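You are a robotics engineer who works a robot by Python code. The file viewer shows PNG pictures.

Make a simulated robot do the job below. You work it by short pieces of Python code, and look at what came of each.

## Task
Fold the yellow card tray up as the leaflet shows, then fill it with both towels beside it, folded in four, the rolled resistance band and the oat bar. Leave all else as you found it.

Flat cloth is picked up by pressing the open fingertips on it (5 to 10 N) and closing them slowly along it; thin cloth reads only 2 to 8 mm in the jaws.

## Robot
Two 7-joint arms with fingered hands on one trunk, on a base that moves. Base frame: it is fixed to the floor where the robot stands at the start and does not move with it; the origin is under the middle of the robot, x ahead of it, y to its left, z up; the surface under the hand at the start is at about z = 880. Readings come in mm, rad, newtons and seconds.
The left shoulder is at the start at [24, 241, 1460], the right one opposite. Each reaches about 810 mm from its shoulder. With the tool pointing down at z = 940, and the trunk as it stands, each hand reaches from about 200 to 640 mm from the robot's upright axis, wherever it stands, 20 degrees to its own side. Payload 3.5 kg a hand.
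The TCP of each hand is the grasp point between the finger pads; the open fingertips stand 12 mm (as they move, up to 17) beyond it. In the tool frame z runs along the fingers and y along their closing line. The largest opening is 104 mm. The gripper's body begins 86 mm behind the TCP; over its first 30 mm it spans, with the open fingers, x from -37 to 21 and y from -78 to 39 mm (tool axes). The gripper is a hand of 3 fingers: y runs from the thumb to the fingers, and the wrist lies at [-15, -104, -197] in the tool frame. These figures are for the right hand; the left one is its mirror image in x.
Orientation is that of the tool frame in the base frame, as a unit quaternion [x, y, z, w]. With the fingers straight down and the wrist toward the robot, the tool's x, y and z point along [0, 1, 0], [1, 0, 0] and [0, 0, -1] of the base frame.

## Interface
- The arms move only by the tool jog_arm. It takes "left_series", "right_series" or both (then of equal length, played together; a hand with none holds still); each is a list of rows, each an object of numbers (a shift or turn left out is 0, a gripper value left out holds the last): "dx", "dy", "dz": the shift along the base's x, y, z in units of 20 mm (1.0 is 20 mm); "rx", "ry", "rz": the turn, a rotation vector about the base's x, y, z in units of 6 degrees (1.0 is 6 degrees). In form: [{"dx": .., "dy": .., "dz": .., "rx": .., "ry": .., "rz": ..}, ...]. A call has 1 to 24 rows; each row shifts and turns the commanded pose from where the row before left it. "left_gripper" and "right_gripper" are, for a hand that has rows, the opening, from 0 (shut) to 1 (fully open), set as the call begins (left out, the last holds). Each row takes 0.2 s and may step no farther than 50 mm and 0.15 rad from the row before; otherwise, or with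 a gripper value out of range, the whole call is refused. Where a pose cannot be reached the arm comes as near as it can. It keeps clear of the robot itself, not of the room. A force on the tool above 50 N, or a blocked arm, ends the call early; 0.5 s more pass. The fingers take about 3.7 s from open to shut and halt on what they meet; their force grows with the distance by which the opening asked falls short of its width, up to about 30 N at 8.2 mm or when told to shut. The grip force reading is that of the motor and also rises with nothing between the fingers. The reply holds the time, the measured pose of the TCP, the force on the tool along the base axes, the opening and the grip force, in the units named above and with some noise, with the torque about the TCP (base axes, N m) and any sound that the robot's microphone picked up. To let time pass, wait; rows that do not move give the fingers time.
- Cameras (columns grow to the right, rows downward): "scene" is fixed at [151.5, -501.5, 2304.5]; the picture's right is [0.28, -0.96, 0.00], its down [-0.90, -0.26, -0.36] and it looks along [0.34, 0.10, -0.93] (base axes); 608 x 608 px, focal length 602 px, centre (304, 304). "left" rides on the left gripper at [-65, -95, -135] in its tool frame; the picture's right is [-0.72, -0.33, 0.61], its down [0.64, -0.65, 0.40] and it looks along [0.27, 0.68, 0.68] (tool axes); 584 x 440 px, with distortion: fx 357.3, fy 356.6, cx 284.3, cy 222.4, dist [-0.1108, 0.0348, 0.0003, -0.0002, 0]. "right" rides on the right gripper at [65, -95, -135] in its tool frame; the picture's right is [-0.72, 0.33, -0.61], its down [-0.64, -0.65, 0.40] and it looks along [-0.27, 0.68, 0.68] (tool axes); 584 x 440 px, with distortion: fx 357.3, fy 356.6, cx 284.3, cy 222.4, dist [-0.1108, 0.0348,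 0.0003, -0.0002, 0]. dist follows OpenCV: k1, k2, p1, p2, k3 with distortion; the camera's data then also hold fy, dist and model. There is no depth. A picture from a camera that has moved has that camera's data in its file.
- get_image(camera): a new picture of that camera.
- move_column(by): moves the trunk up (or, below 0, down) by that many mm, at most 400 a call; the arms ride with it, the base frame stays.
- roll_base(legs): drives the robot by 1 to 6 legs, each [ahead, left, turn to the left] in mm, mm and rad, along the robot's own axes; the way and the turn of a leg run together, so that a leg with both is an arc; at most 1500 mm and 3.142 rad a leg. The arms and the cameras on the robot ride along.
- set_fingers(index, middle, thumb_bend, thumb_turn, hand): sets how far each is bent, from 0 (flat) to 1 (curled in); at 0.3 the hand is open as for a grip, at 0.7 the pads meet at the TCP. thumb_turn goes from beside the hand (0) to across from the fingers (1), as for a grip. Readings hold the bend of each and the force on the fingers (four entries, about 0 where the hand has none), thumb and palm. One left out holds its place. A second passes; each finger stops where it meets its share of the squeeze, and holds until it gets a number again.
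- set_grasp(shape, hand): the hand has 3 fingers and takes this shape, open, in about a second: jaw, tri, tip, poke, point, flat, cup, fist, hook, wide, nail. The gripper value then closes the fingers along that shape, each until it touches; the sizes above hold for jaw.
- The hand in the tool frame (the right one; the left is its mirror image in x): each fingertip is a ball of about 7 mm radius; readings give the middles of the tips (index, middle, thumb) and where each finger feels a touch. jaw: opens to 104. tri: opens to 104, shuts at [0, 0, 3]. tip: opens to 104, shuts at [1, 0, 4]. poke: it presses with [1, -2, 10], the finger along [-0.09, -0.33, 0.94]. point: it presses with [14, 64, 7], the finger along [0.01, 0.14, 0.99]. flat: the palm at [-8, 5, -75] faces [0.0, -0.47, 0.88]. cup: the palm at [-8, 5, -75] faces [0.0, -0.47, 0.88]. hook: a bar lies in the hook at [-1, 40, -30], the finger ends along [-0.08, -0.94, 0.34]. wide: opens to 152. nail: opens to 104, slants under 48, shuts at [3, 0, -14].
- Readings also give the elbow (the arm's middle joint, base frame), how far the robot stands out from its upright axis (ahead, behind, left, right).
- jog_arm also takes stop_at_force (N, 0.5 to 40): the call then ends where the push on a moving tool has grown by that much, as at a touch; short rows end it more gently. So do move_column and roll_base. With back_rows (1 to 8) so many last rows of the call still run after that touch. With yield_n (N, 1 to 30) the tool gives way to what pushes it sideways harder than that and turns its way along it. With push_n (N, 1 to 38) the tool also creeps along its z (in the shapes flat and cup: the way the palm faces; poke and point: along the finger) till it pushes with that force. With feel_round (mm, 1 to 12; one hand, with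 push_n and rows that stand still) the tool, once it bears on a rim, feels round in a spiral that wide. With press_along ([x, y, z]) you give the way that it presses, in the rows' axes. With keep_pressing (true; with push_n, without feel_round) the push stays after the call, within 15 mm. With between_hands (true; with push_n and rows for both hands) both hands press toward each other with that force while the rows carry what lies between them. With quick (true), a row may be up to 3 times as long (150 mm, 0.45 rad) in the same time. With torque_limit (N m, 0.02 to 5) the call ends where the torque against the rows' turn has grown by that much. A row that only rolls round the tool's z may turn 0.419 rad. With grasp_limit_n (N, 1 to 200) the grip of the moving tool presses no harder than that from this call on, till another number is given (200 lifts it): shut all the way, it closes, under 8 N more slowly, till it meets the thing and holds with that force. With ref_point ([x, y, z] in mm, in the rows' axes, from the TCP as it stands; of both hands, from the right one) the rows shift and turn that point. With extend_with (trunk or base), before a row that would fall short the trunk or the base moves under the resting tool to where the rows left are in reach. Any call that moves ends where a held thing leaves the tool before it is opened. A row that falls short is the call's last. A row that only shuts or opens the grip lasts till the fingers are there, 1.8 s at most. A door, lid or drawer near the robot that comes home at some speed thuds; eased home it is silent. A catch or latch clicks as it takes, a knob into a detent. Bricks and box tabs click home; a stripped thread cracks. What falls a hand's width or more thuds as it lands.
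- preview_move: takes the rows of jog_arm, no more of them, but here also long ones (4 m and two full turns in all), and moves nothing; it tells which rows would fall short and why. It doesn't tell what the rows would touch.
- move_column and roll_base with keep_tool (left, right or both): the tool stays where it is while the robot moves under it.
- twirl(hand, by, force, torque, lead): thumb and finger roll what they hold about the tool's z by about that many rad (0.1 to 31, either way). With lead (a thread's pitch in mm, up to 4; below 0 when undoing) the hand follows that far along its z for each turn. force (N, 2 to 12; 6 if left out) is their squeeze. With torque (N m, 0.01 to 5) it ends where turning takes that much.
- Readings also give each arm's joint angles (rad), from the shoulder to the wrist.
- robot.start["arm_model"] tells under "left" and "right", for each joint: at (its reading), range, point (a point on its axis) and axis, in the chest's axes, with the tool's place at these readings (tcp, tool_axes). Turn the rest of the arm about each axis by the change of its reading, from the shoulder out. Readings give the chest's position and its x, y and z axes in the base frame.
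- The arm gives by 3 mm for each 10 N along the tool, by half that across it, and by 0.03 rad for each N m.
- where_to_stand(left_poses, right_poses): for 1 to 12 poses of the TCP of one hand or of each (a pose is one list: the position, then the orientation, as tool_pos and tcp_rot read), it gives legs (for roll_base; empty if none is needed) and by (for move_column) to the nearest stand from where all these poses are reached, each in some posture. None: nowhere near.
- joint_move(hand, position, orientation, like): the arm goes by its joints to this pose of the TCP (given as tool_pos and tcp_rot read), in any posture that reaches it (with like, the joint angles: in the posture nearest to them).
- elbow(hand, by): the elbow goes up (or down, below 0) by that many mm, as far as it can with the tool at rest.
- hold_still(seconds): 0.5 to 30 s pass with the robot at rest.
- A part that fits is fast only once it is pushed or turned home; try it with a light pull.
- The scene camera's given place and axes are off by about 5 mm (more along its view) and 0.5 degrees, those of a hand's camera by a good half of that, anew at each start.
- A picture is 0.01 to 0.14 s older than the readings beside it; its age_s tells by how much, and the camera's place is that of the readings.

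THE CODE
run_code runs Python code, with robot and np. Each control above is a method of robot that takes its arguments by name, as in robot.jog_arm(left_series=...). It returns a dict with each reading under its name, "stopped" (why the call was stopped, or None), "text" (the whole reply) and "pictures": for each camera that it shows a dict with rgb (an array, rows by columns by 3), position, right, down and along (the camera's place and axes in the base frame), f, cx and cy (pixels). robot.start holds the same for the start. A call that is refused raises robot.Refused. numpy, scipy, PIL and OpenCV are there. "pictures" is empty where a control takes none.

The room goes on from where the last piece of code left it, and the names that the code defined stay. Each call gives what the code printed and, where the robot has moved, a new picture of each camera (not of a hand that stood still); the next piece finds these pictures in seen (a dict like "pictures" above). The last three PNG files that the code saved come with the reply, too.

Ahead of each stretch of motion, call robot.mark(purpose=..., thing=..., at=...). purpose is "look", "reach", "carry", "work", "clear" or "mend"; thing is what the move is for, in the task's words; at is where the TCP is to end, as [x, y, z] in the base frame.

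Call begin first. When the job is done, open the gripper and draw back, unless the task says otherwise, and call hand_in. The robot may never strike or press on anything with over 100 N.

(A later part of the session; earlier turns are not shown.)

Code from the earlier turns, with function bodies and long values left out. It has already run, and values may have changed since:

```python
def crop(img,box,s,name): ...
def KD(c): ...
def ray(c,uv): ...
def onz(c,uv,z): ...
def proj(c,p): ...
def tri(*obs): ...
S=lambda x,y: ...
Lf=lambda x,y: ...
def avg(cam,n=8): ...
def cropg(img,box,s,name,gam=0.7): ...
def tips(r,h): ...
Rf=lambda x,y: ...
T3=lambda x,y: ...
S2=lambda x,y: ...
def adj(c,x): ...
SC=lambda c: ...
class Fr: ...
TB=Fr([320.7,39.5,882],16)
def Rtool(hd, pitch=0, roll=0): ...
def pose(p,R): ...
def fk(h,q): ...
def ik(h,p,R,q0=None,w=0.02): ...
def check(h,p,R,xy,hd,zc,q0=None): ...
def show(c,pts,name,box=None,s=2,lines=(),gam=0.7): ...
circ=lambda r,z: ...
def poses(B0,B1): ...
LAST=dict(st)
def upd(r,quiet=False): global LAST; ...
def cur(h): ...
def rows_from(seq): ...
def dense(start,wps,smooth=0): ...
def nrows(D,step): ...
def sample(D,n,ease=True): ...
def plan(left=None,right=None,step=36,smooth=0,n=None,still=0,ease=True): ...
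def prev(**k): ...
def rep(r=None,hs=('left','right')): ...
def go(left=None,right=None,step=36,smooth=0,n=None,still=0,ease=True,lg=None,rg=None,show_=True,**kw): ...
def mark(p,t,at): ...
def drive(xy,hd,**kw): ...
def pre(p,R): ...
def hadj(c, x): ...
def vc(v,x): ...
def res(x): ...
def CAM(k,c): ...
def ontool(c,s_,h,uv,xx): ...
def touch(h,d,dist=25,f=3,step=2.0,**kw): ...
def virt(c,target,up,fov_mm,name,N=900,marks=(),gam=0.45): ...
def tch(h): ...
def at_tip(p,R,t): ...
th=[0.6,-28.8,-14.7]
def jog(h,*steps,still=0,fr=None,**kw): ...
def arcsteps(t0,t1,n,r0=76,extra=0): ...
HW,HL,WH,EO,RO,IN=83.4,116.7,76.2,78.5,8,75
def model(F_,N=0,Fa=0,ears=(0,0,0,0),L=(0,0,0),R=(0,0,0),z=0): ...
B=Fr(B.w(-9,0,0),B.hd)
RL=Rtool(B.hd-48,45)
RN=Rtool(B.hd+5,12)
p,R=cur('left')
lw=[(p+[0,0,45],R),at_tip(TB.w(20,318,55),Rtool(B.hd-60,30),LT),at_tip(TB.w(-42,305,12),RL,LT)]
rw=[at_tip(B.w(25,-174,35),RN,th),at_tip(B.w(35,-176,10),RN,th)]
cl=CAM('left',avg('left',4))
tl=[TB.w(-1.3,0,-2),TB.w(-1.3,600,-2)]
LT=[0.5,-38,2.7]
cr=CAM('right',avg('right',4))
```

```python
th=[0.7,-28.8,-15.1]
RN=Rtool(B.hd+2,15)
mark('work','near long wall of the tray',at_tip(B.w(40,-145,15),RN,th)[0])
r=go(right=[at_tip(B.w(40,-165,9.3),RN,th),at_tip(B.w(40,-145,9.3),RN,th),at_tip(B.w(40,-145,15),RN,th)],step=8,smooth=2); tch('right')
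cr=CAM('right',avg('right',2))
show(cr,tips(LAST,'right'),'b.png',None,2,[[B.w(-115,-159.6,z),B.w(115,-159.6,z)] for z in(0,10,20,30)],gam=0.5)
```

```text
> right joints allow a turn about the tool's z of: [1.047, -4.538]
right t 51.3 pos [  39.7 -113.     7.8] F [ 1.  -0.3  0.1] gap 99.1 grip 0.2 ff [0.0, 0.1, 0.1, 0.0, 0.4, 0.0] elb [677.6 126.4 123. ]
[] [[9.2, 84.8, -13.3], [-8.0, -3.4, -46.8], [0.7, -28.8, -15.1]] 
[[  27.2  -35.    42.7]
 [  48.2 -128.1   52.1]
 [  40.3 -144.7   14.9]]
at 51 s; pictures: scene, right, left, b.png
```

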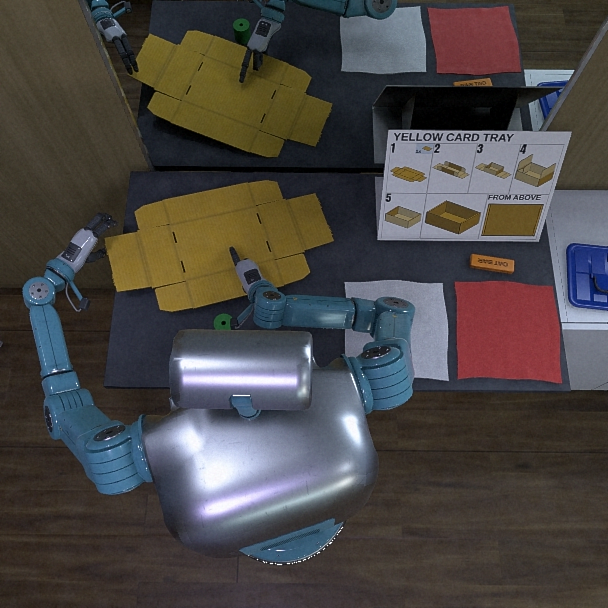

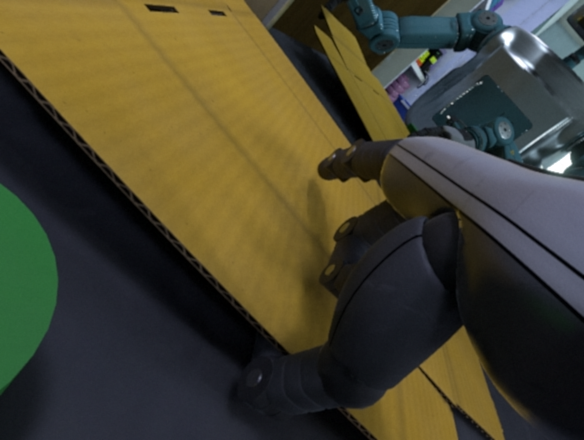

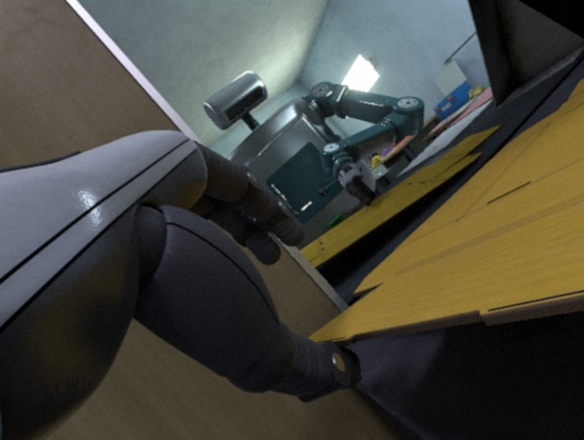

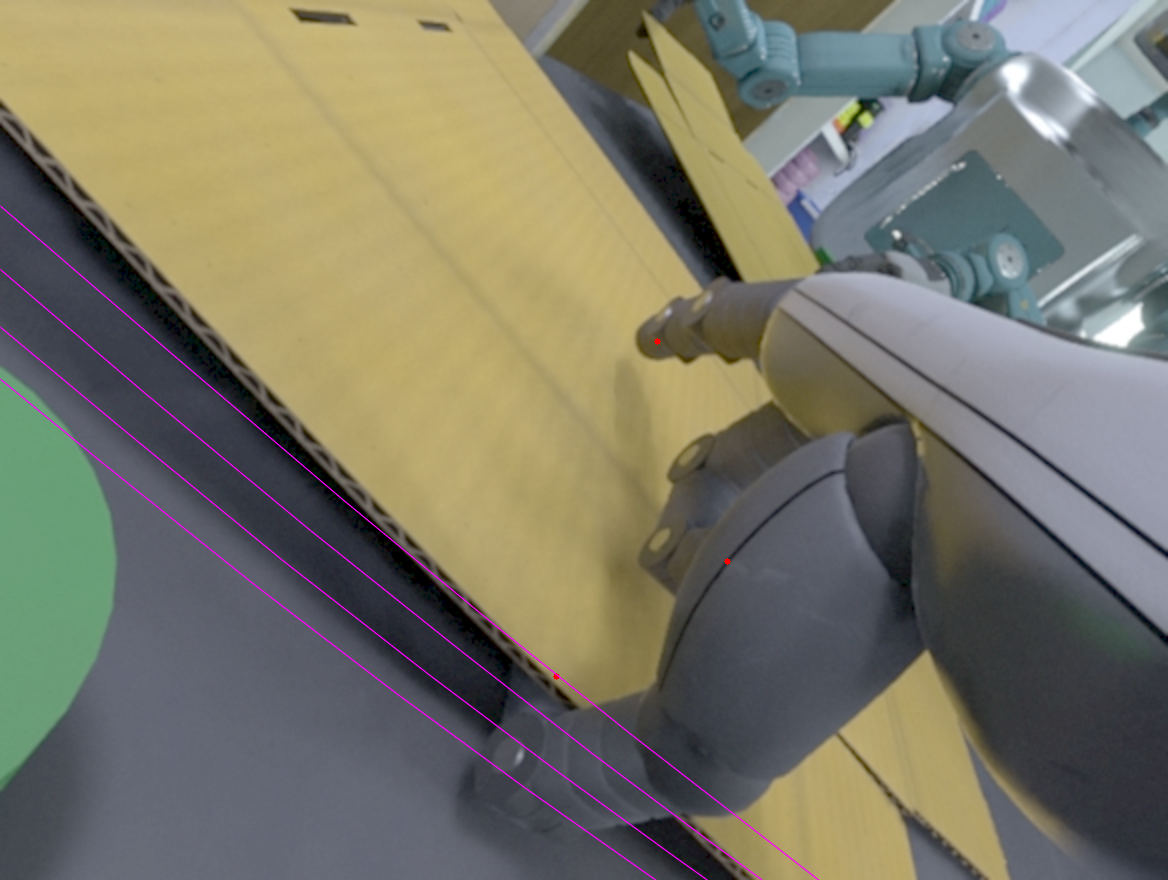

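```python
mark('clear','overhanging end of the yellow card tray',at_tip(TB.w(-48,303,0),RL,LT)[0])
r=go(left=[at_tip(TB.w(-14,331,-8),RL,LT),at_tip(TB.w(-50,302,-6),RL,LT),at_tip(TB.w(-50,302,20),RL,LT)],step=20,smooth=6)
RH_L=Rtool(B.hd-83)
mark('reach','base of the yellow card tray',B.w(-66,-5,40))
r=go(left=[at_tip(TB.w(-30,305,60),Rtool(B.hd-55,38),LT),(B.w(-110,0,65),Rtool(B.hd-78,5)),(B.w(-66,-5,42),RH_L)],smooth=25,lg=1.0); rep(r,['right'])
cr=CAM('right',avg('right',2)); cl=CAM('left',avg('left',2))
show(cr,tips(LAST,'right'),'a.png',None,2,model(B),gam=0.5);show(cl,tips(LAST,'left'),'b.png',None,2,model(B),gam=0.5)
```

```text
> left joints allow a turn about the tool's z of: [0.698, -0.524]
left t 53.6 pos [-295.7   53.9   49.6] F [-0.2  0.2 -0.5] gap 59.9 grip 0.1 ff [0.0, 0.0, 0.0, 0.0, 0.0, 0.0] elb [ -22.6 -102.4  132. ]
  > left joints allow a turn about the tool's z of: [0.349, -2.793]
left t 56.2 pos [-65.4  -5.5  42.2] F [-0.4  0.1  0.6] gap 101.4 grip 0.0 ff [0.1, 0.0, 0.0, 0.1, 0.0, 0.1] elb [ 43.6  37.7 210. ]
  > left joints allow a turn about the tool's z of: [0.349, -2.793]
right t 56.2 pos [  39.4 -113.2    7.8] F [ 0.8  0.3 -0.2] gap 99.1 grip 0.1 ff [0.0, 0.0, 0.0, 0.0, 0.5, 0.0] elb [677.6 126.4 122. ]
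at 56 s; pictures: scene, left, a.png, b.png
```

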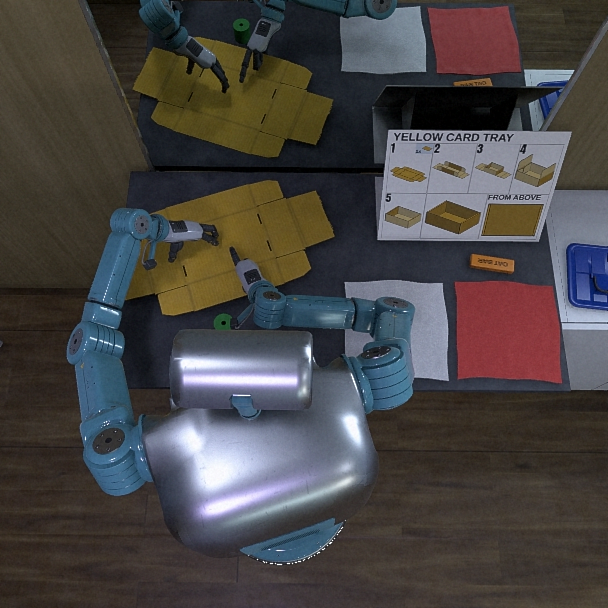

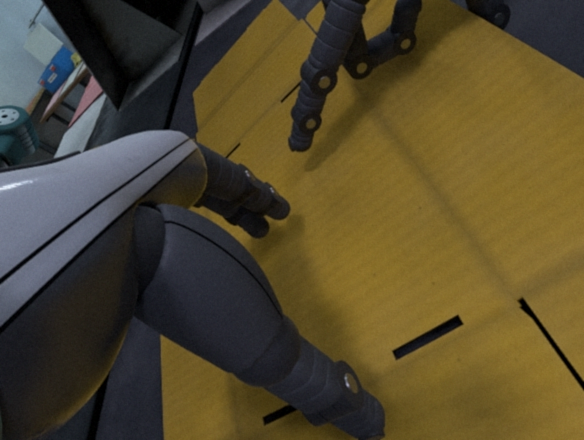

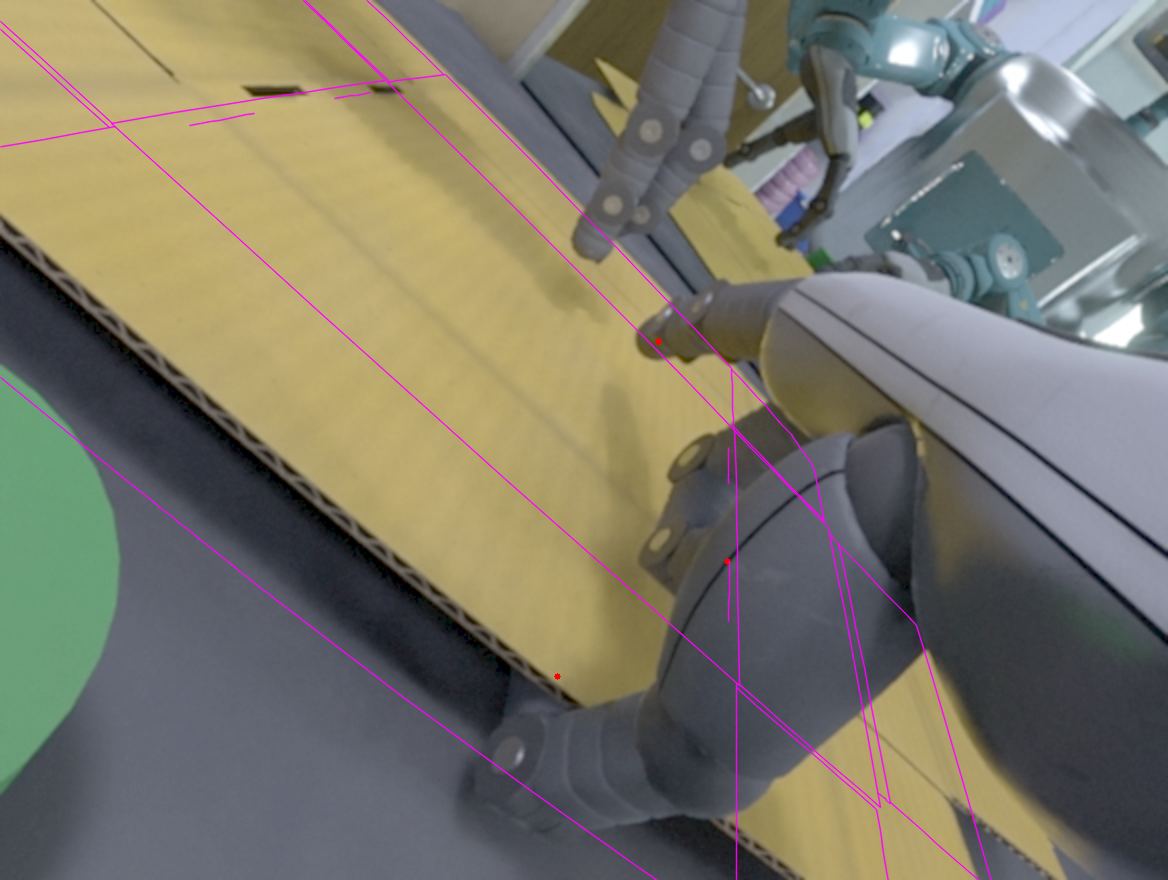

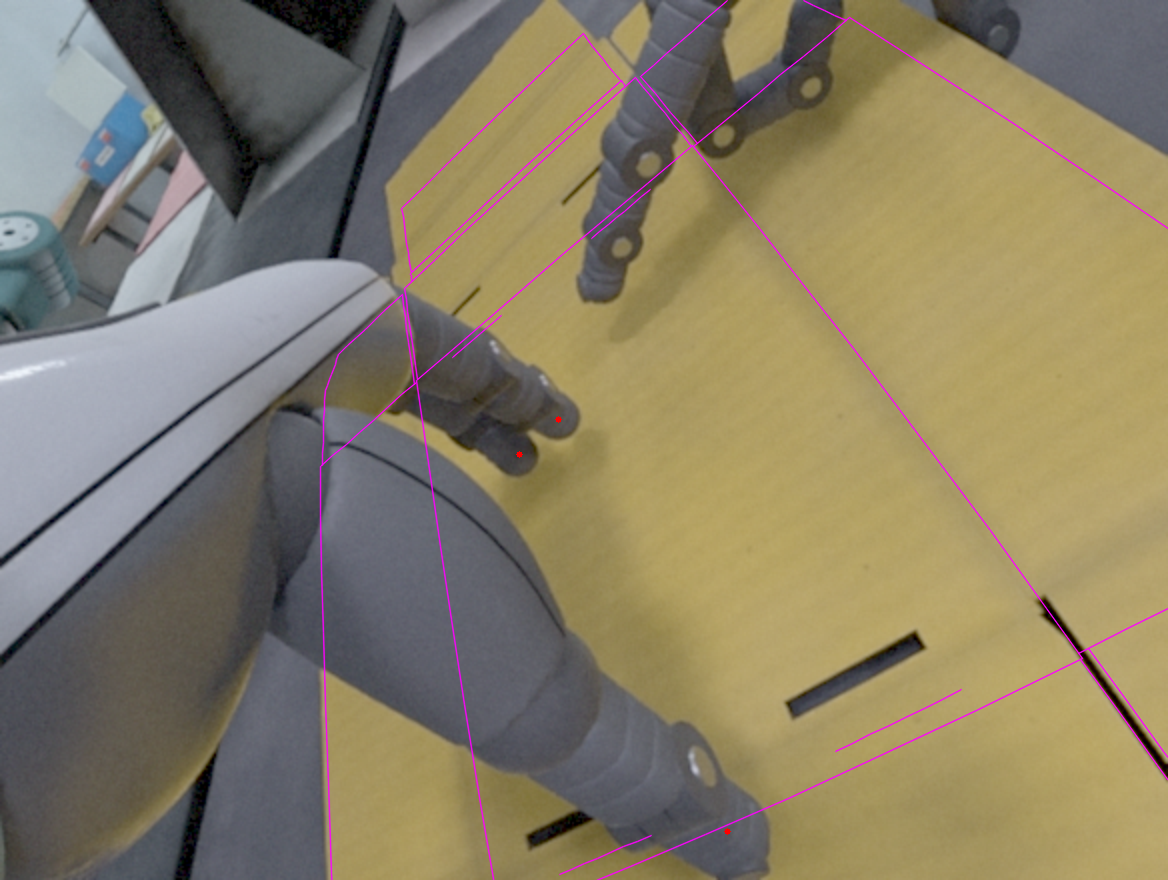

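```python
mark('work','base of the yellow card tray',B.w(-66,-5,11))
p,R=cur('left')
r=go(left=[(B.w(-66,-5,13),R)],step=8)
r=upd(robot.jog_arm(left_series=[{'dx':0.}]*7,push_n=20,keep_pressing=True)); rep(r); tch('left'); tch('right')
cr=CAM('right',avg('right',2)); cl=CAM('left',avg('left',2))
show(cr,tips(LAST,'right'),'a.png',None,2,model(B,N=20),gam=0.5);show(cl,tips(LAST,'left'),'b.png',None,2,model(B,N=20),gam=0.5)
```

```text
> left joints allow a turn about the tool's z of: [0.349, -2.793]
left t 57.7 pos [-65.6  -4.9  16.2] F [-0.5 -0.2  6.5] gap 101.6 grip 0.1 ff [0.0, 5.0, 0.1, 0.1, 0.6, 0.0] elb [ 48.7  34.2 200. ]
  > left joints allow a turn about the tool's z of: [0.349, -2.618]
left t 59.6 pos [-64.7  -4.    9.6] F [-5.2 -3.8 19.4] gap 93.0 grip 0.1 ff [0.1, 16.0, 0.0, 0.0, 3.1, 0.0] elb [ 50.7  33.6 197. ]
right t 59.6 pos [  39.3 -114.     6.8] F [ 2.1  1.  -5.2] gap 99.7 grip 2.3 ff [0.0, 0.0, 0.0, 0.0, 4.8, 0.0] elb [678.6 126.2 122. ]
['left_touch: [-, [9.5, 61.9, 11.4], [-3.1, -64.1, 7.8]]'] [[-6.2, 58.1, 2.9], [11.4, 59.1, 4.0], [0.1, -59.5, 1.4]] 
[[  -6.2   -3.6    8.4]
 [  -7.2   14.1    7.4]
 [-123.8  -10.7    6.4]]
['right_touch: [-, -, [0.9, -25.5, -19.3]]'] [[9.2, 84.8, -13.3], [-8.0, -3.4, -46.8], [0.8, -30.1, -13.9]] 
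[[  26.8  -36.2   42.1]
 [  47.8 -129.3   51.1]
 [  39.9 -146.7   12.2]]
at 60 s; pictures: scene, left, a.png, b.png
```

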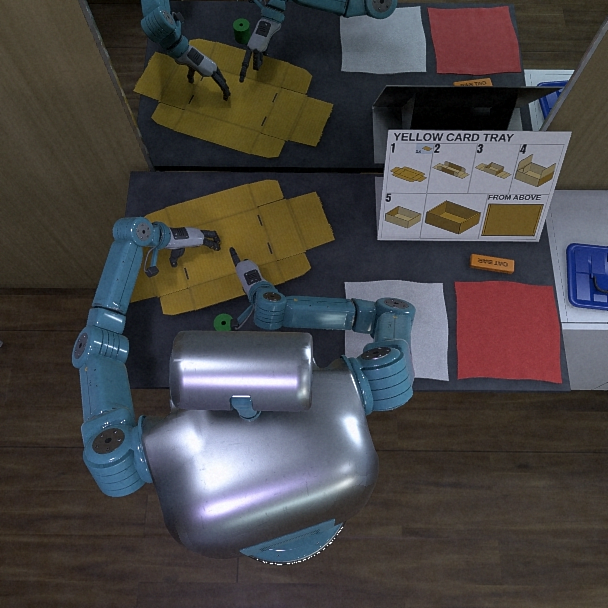

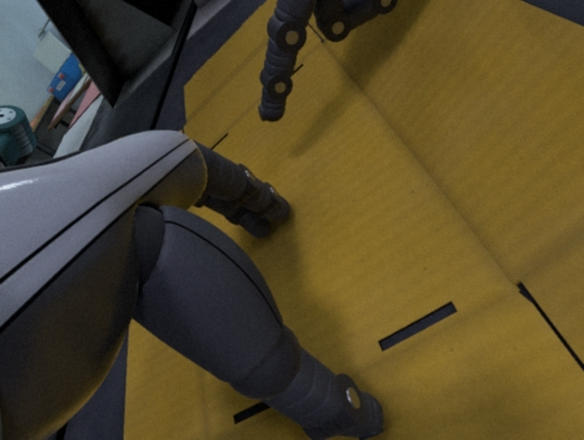

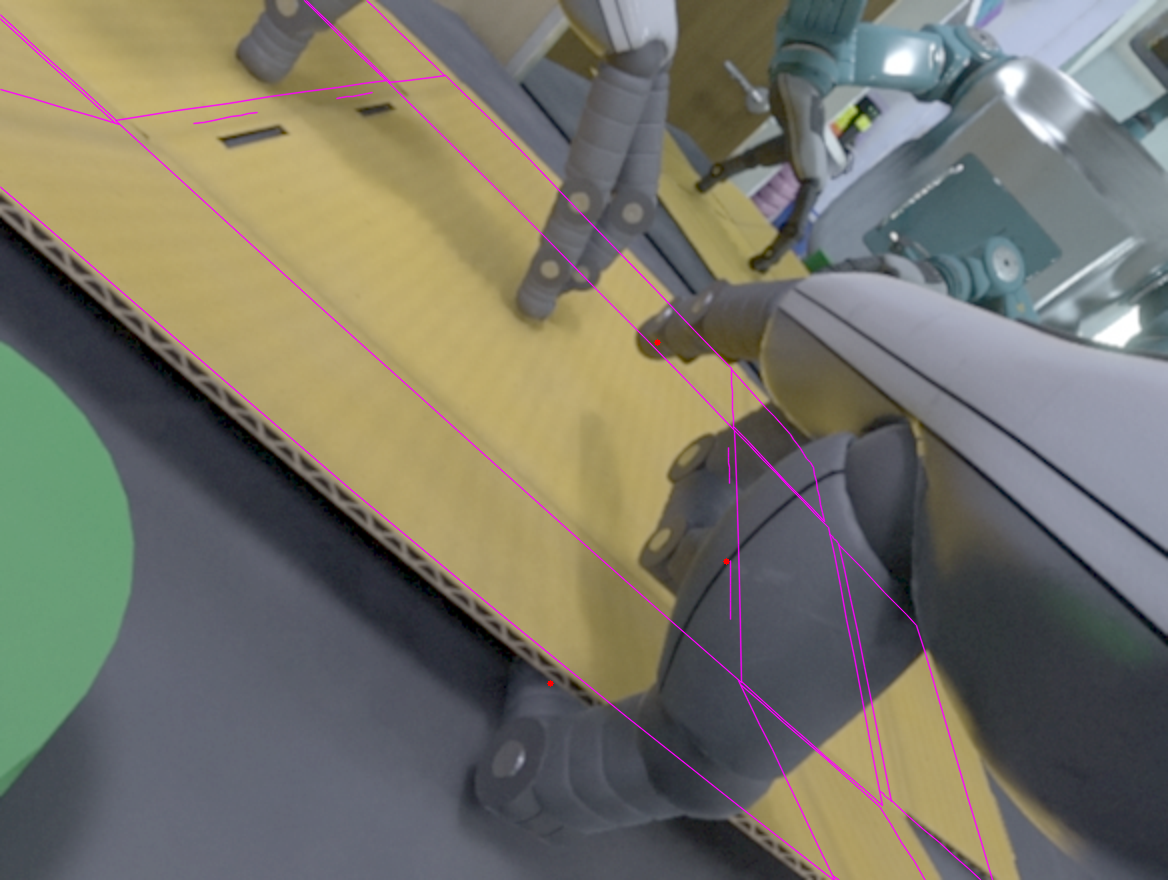

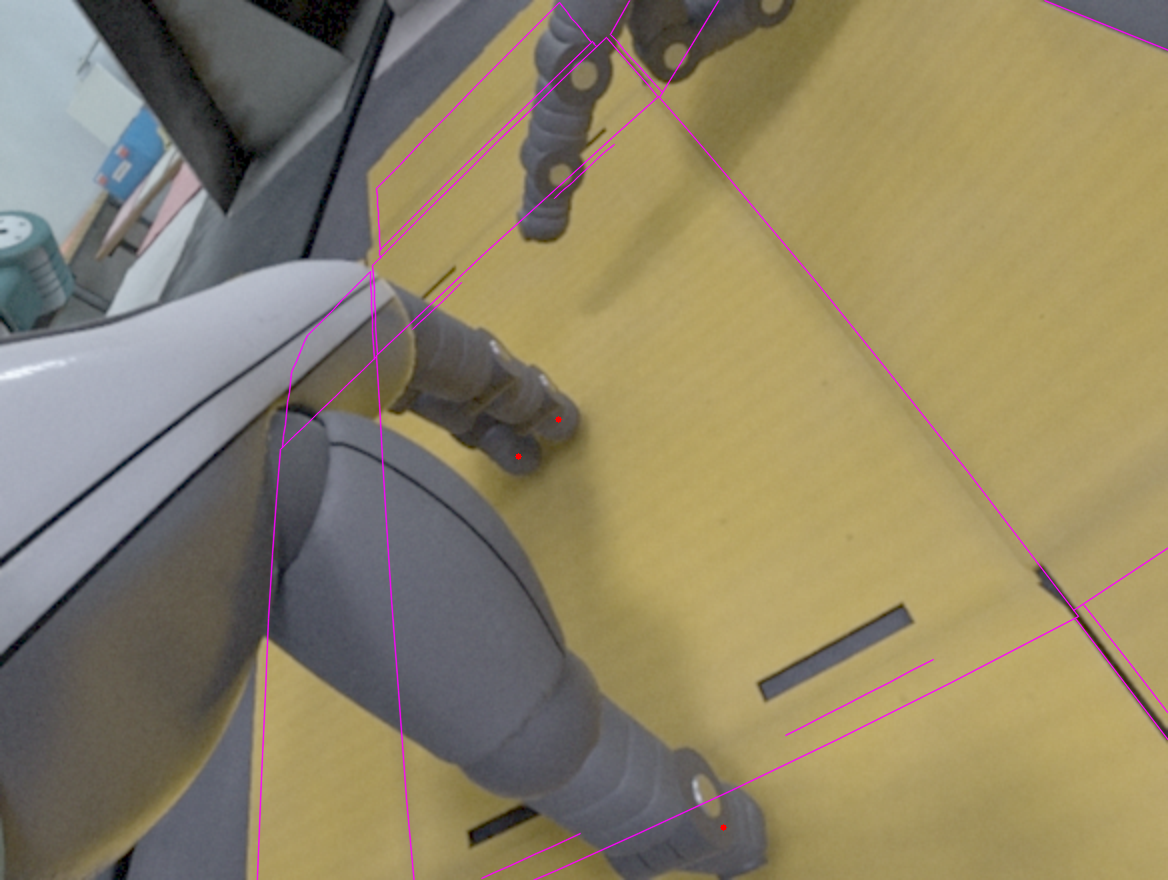

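```python
B=Fr(B.w(13,1.2,0),B.hd); FRM=B
r=jog('left',(0,0,0,0,-0.6,0),(0,0,0,0,-0.6,0),still=3,push_n=24,keep_pressing=True)
def arc_rows(pts): return [tuple(d) for d in np.diff(np.array(pts,float),axis=0)]
t=B.l(tips(LAST,'right'))[2]; rel=t-[t[0],-HW,-1]; r0=np.hypot(rel[1],rel[2]); f0=np.degrees(np.arctan2(rel[2],-rel[1])); print(r0,f0)
def spiral(f,rad,u): return [(uu,-HW-rr*np.cos(np.radians(a)),-1+rr*np.sin(np.radians(a))) for a,rr,uu in zip(f,rad,u)]
f=np.linspace(f0,104,17); pts=spiral(f,np.linspace(r0,55,17),np.full(17,t[0]))
mark('work','near long wall of the tray',B.w(t[0],-38,45))
r=jog('right',*arc_rows(pts),still=2,right_gripper=0.40); rep(r,['left'])
cr=CAM('right',avg('right',2)); cl=CAM('left',avg('left',2))
show(cr,tips(LAST,'right'),'a.png',None,2,model(B,N=112),gam=0.5);show(cl,tips(LAST,'left'),'b.png',None,2,model(B,N=112),gam=0.5)
```

```text
> left joints allow a turn about the tool's z of: [0.349, -2.793]
left t 63.0 pos [-76.9  -4.8   9.7] F [-2.2 -3.1 24.5] gap 93.0 grip 0.0 ff [0.1, 11.8, 0.1, 0.0, 12.2, 0.0] elb [ 52.   34.3 198. ]
['left_touch: [-, [8.8, 61.9, 11.9], [-4.1, -65.0, 8.0]]'] [[-6.2, 58.1, 2.9], [11.4, 58.3, 4.3], [-0.4, -58.2, 1.3]] 
[[ -18.4   -4.5    8.5]
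 [ -20.1   13.     7.2]
 [-134.7  -11.6    6.7]]
66.21423697697544 12.117876439659542
  > right joints allow a turn about the tool's z of: [1.396, -3.84]
right t 67.0 pos [ 25.1 -38.4  49.9] F [ 0.5 -2.8  1.3] gap 42.0 grip 0.0 ff [0.1, 0.1, 0.0, 0.1, 3.2, 0.1] elb [645.4 162.7 149. ]
['right_touch: [-, -, [-0.2, -22.5, -6.8]]'] [[1.7, 28.4, -13.7], [-9.5, -2.9, -47.2], [2.0, -28.2, -16.1]] 
[[ 22.4 -14.7  70.6]
 [ 35.2 -53.3  94.7]
 [ 24.4 -69.9  58. ]]
  > right joints allow a turn about the tool's z of: [1.396, -3.84]
left t 67.0 pos [-77.   -4.5   9.6] F [-2.3  0.6 23.6] gap 92.7 grip 0.2 ff [0.0, 10.6, 0.0, 0.0, 12.7, 0.1] elb [ 51.9  34.2 197. ]
at 67 s; pictures: scene, right, a.png, b.png
```

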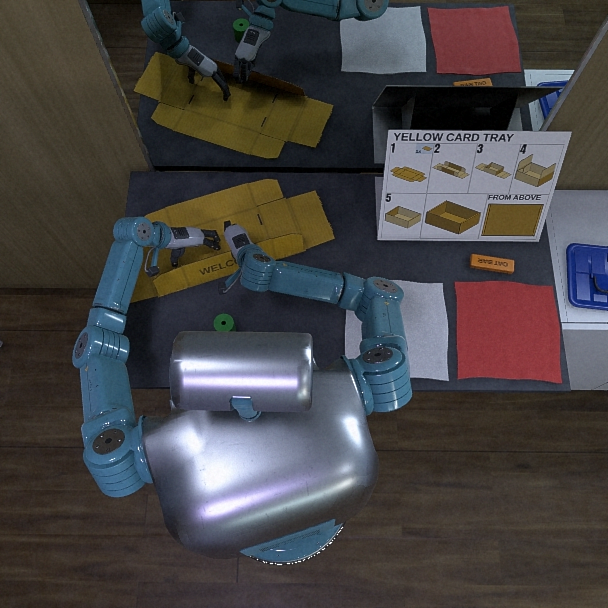

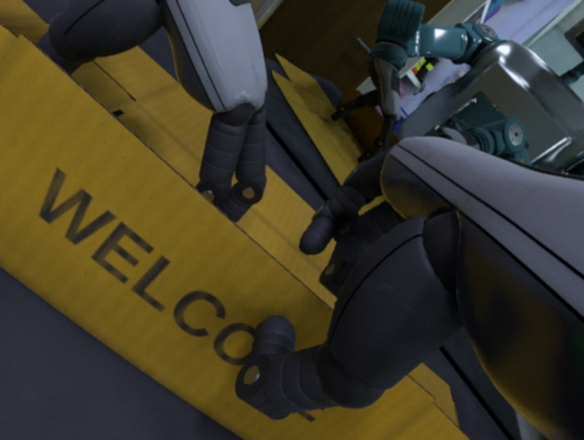

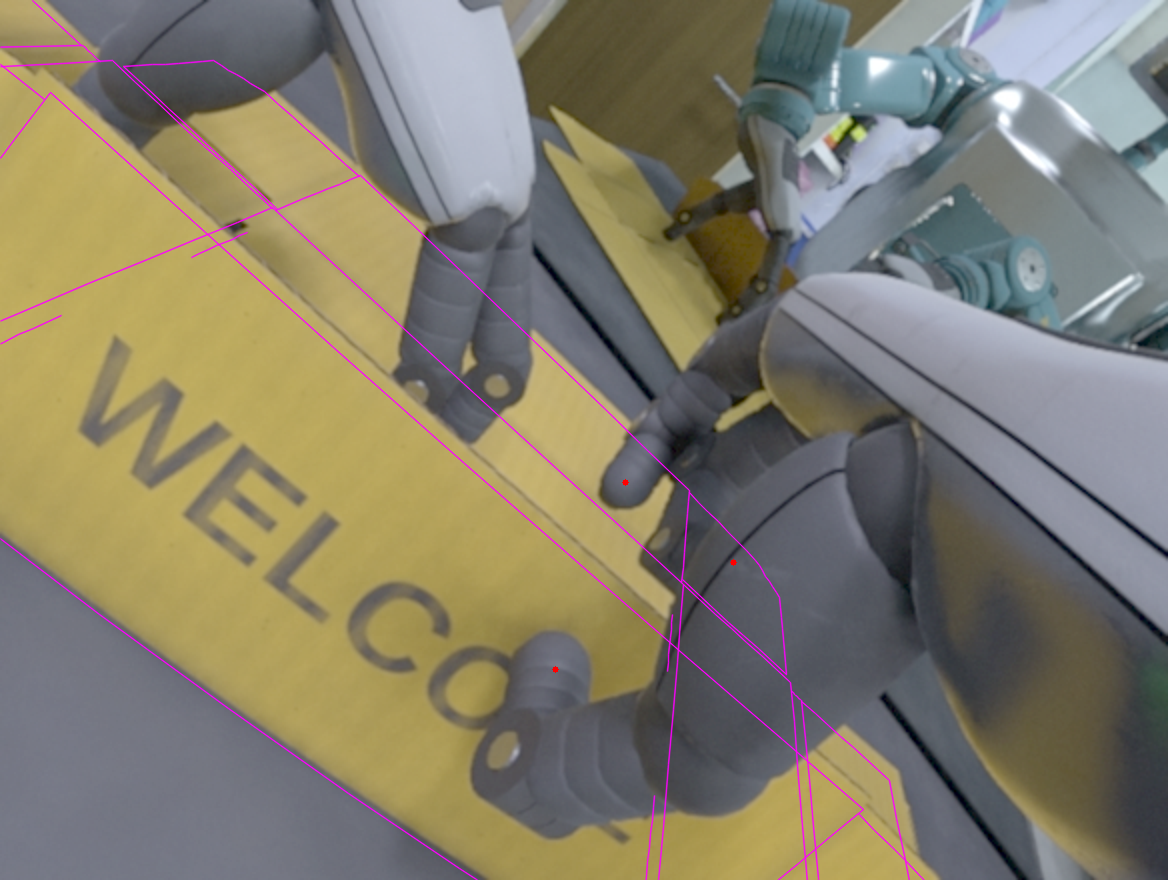

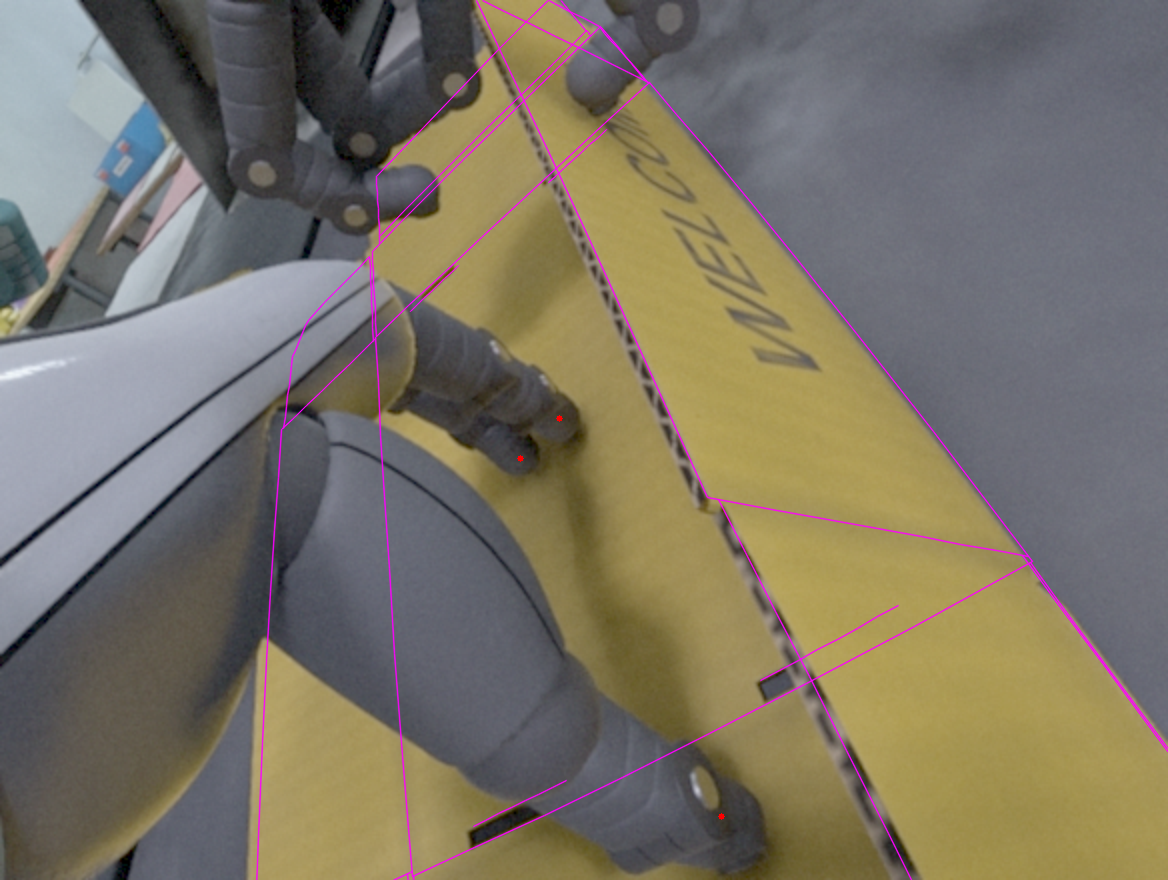

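```python
r=jog('right',(0,-5,1),(0,-8,0),(0,-8,0),(0,-4,-1),still=2); rep(r,['left'])
cr=CAM('right',avg('right',2)); cl=CAM('left',avg('left',2))
show(cl,tips(LAST,'left'),'b.png',None,2,model(B,N=90),gam=0.5)
```

```text
> right joints allow a turn about the tool's z of: [1.222, -4.014]
right t 71.2 pos [ 26.  -61.8  46.8] F [ 0.4 -1.9  0.8] gap 42.0 grip 0.1 ff [0.0, 0.0, 0.0, 0.0, 2.2, 0.1] elb [654.8 155.8 145. ]
['right_touch: [-, -, [1.1, -22.5, -10.8]]'] [[1.7, 28.4, -13.7], [-9.5, -2.9, -47.2], [2.7, -28.8, -15.5]] 
[[ 23.3 -38.1  67.4]
 [ 36.  -76.6  91.6]
 [ 24.6 -93.8  54.2]]
  > right joints allow a turn about the tool's z of: [1.222, -4.014]
left t 71.2 pos [-77.1  -4.5   9.7] F [-3.7 -0.1 23.6] gap 92.1 grip 0.1 ff [0.0, 11.3, 0.0, 0.0, 11.9, 0.1] elb [ 52.   34.3 198. ]
at 71 s; pictures: scene, right, b.png
```

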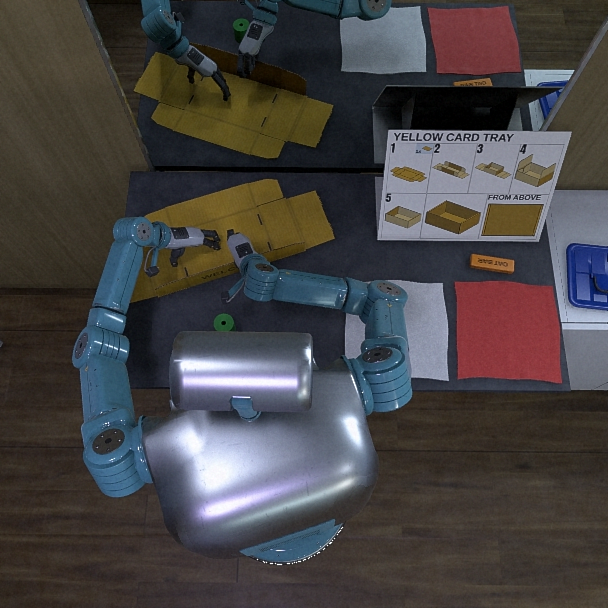

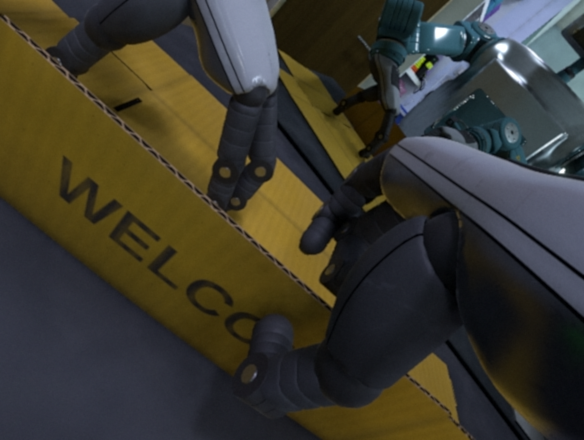

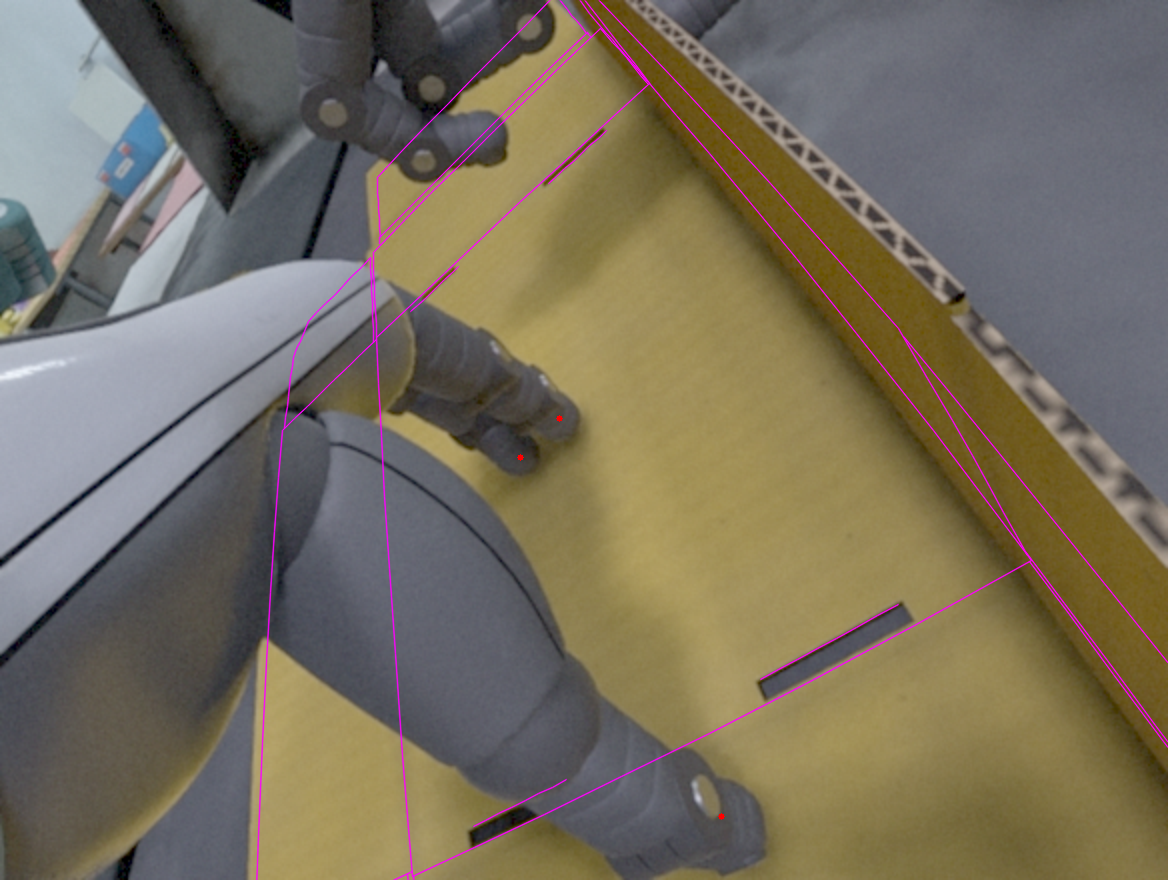

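```python
def polar(h,i,v0=-HW,sg=1):
    t=FRM.l(tips(LAST,h))[i]; a=-(t[1]-v0)*sg; return np.hypot(a,t[2]+1),np.degrees(np.arctan2(t[2]+1,a)),t
for f1 in (60,45):
    r0,f0,t=polar('right',2)
    pts=spiral(np.linspace(f0,f1,4),np.linspace(r0,r0+2,4),np.full(4,t[0]))
    r=jog('right',*arc_rows(pts),still=3); print(polar('right',2))
    if LAST['right_finger forces'][4]<0.25: break
cl=CAM('left',avg('left',2))
show(cl,tips(LAST,'left'),'b.png',None,2,model(B,N=50)+model(B,N=60)+model(B,N=70),gam=0.5)
```

```text
> right joints allow a turn about the tool's z of: [1.222, -4.189]
right t 74.6 pos [ 26.8 -80.   42. ] F [1.2 0.4 0.3] gap 41.2 grip 0.1 ff [0.0, 0.1, 0.0, 0.0, 0.3, 0.0] elb [662.1 148.6 139. ]
['right_touch: [-, -, [0.6, -20.8, -15.4]]'] [[1.7, 28.4, -13.7], [-9.5, -2.9, -47.2], [1.3, -28.8, -14.9]] 
[[  24.   -56.3   62.7]
 [  36.8  -94.8   86.8]
 [  26.8 -111.8   48.8]]
(np.float64(57.32470717171094), np.float64(60.35105830721667), array([  26.8, -111.8,   48.8]))
  > right joints allow a turn about the tool's z of: [1.047, -4.363]
right t 75.9 pos [ 26.5 -93.7  34.5] F [0.9 1.1 0.5] gap 41.2 grip 0.1 ff [0.0, 0.0, 0.0, 0.0, 0.0, 0.1] elb [667.5 141.9 133. ]
[] [[1.7, 28.4, -13.7], [-9.5, -2.9, -47.2], [1.3, -28.8, -14.9]] 
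[[  23.8  -70.    55.2]
 [  36.5 -108.5   79.3]
 [  26.5 -125.5   41.3]]
(np.float64(59.66277853968193), np.float64(45.17871014125556), array([  26.5, -125.5,   41.3]))
at 76 s; pictures: scene, right, b.png
```

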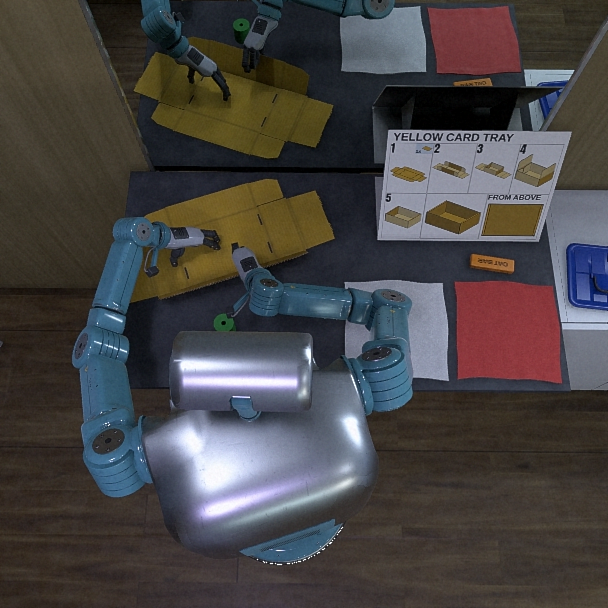

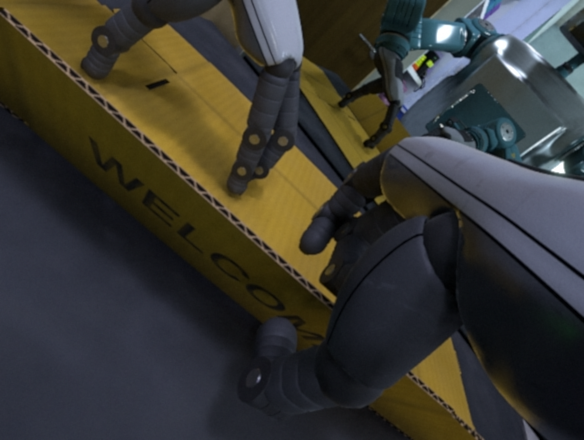

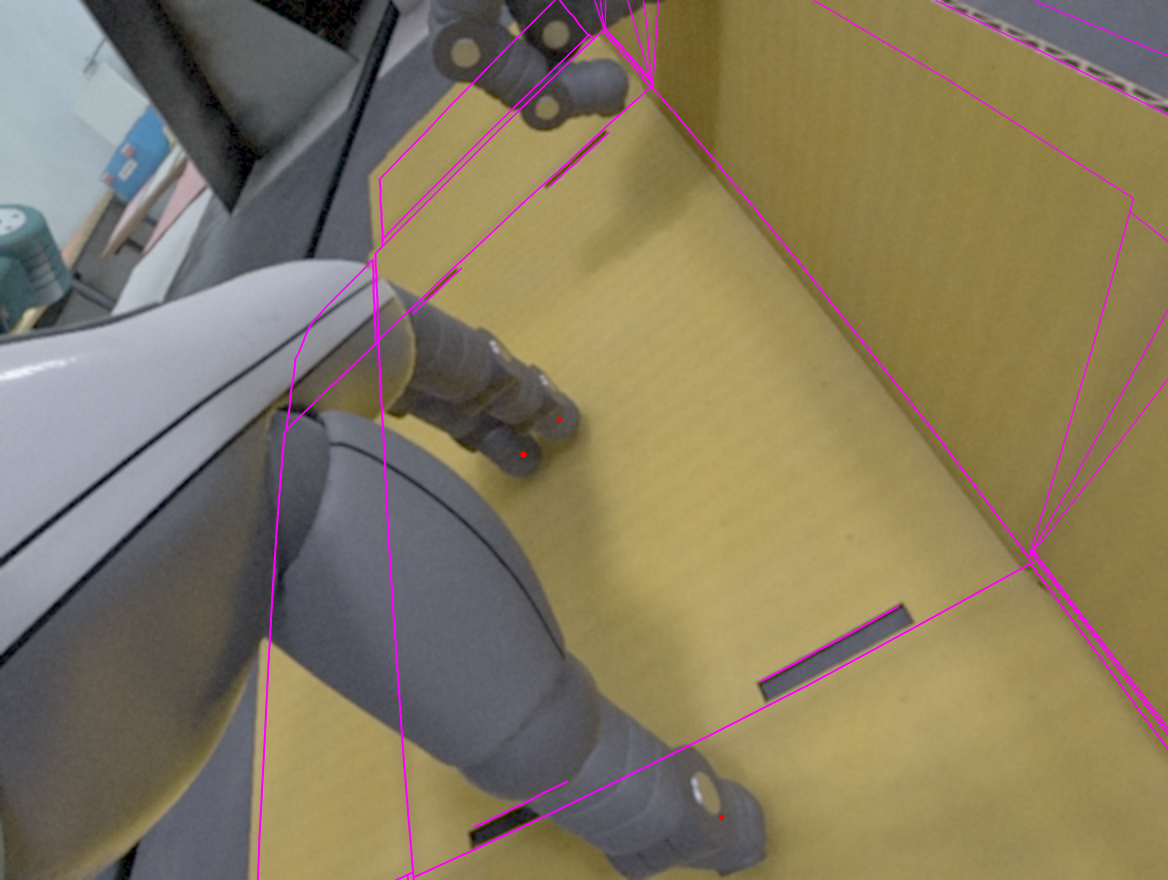

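```python
B=Fr(B.w(-1.3,0.3,0),B.hd); FRM=B
mark('work','base of the yellow card tray',B.w(-72,26,10))
r=jog('left',(0,0,8),(1,8,5),(2,14,0),(1,8,-3),(0,0,-3.5))
r=upd(robot.jog_arm(left_series=[{'dx':0.}]*6,push_n=18,keep_pressing=True)); rep(r,['left']); tch('left')
r0,f0,t=polar('right',2)
f=np.r_[f0,50,np.linspace(58,139,13)]; rad=np.r_[r0,64,np.linspace(65,56,13)]
pts=spiral(f,rad,np.linspace(t[0],t[0]+6,len(f)))
mark('work','near long wall of the tray',B.w(t[0],-10,30))
r=jog('right',*arc_rows(pts),still=3); rep(r,['left']); print(polar('right',2))
cl=CAM('left',avg('left',2))
show(cl,tips(LAST,'left'),'b.png',None,2,model(B,N=148),gam=0.5)
```

```text
> left joints allow a turn about the tool's z of: [0.0, -2.443]
left t 77.4 pos [-71.7  23.    9.7] F [-1.7 -4.2 12.2] gap 90.2 grip 0.2 ff [0.1, 6.5, 0.1, 0.0, 5.6, 0.0] elb [ 80.3  60.5 227. ]
['left_touch: [-, [9.9, 61.8, 10.4], [-4.6, -62.2, 8.0]]'] [[-6.2, 58.1, 2.9], [9.9, 59.2, 2.5], [-1.7, -57.0, 0.7]] 
[[ -13.2   23.6    8.1]
 [ -14.    39.7    8.5]
 [-128.1   14.7    7.7]]
  > left joints allow a turn about the tool's z of: [0.0, -2.443]
left t 78.8 pos [-71.6  22.6   9.9] F [-1.8 -5.8 18.1] gap 90.4 grip 0.0 ff [0.0, 6.7, 0.1, 0.0, 10.7, 0.0] elb [ 80.3  60.5 227. ]
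['left_touch: [-, [9.9, 61.8, 12.0], [-4.9, -61.4, 7.9]]'] [[-6.2, 58.1, 2.9], [10.8, 58.8, 3.7], [-0.6, -57.1, 1.3]] 
[[ -13.1   23.1    8.6]
 [ -14.4   40.     7.8]
 [-128.2   15.5    7. ]]
  > right joints allow a turn about the tool's z of: [2.269, -2.618]
right t 82.4 pos [ 32.1 -10.9  34.6] F [-0.7 -7.9 11.1] gap 41.4 grip 0.1 ff [0.0, 0.0, 0.0, 0.0, 12.8, 0.0] elb [638.9 165.6 153. ]
['right_touch: [-, -, [-2.8, -23.0, -6.6]]'] [[1.7, 28.4, -13.7], [-9.5, -2.9, -47.2], [1.3, -28.8, -14.9]] 
[[ 29.4  12.9  55.2]
 [ 42.2 -25.5  79.4]
 [ 32.1 -42.6  41.5]]
  > right joints allow a turn about the tool's z of: [2.269, -2.618]
left t 82.4 pos [-71.5  24.3   9.8] F [-0.2  0.2 17.8] gap 90.2 grip 0.2 ff [0.1, 8.0, 0.1, 0.1, 9.6, 0.0] elb [ 81.5  61.2 228. ]
(np.float64(58.92461351383935), np.float64(133.79221829239825), array([ 32.1, -42.6,  41.5]))
code7:23: RuntimeWarning: invalid value encountered in cast
  f=lambda p:np.round((proj(c,p)+.5-box[:2])*s).astype(np.int32)
at 82 s; pictures: scene, right, left, b.png
```

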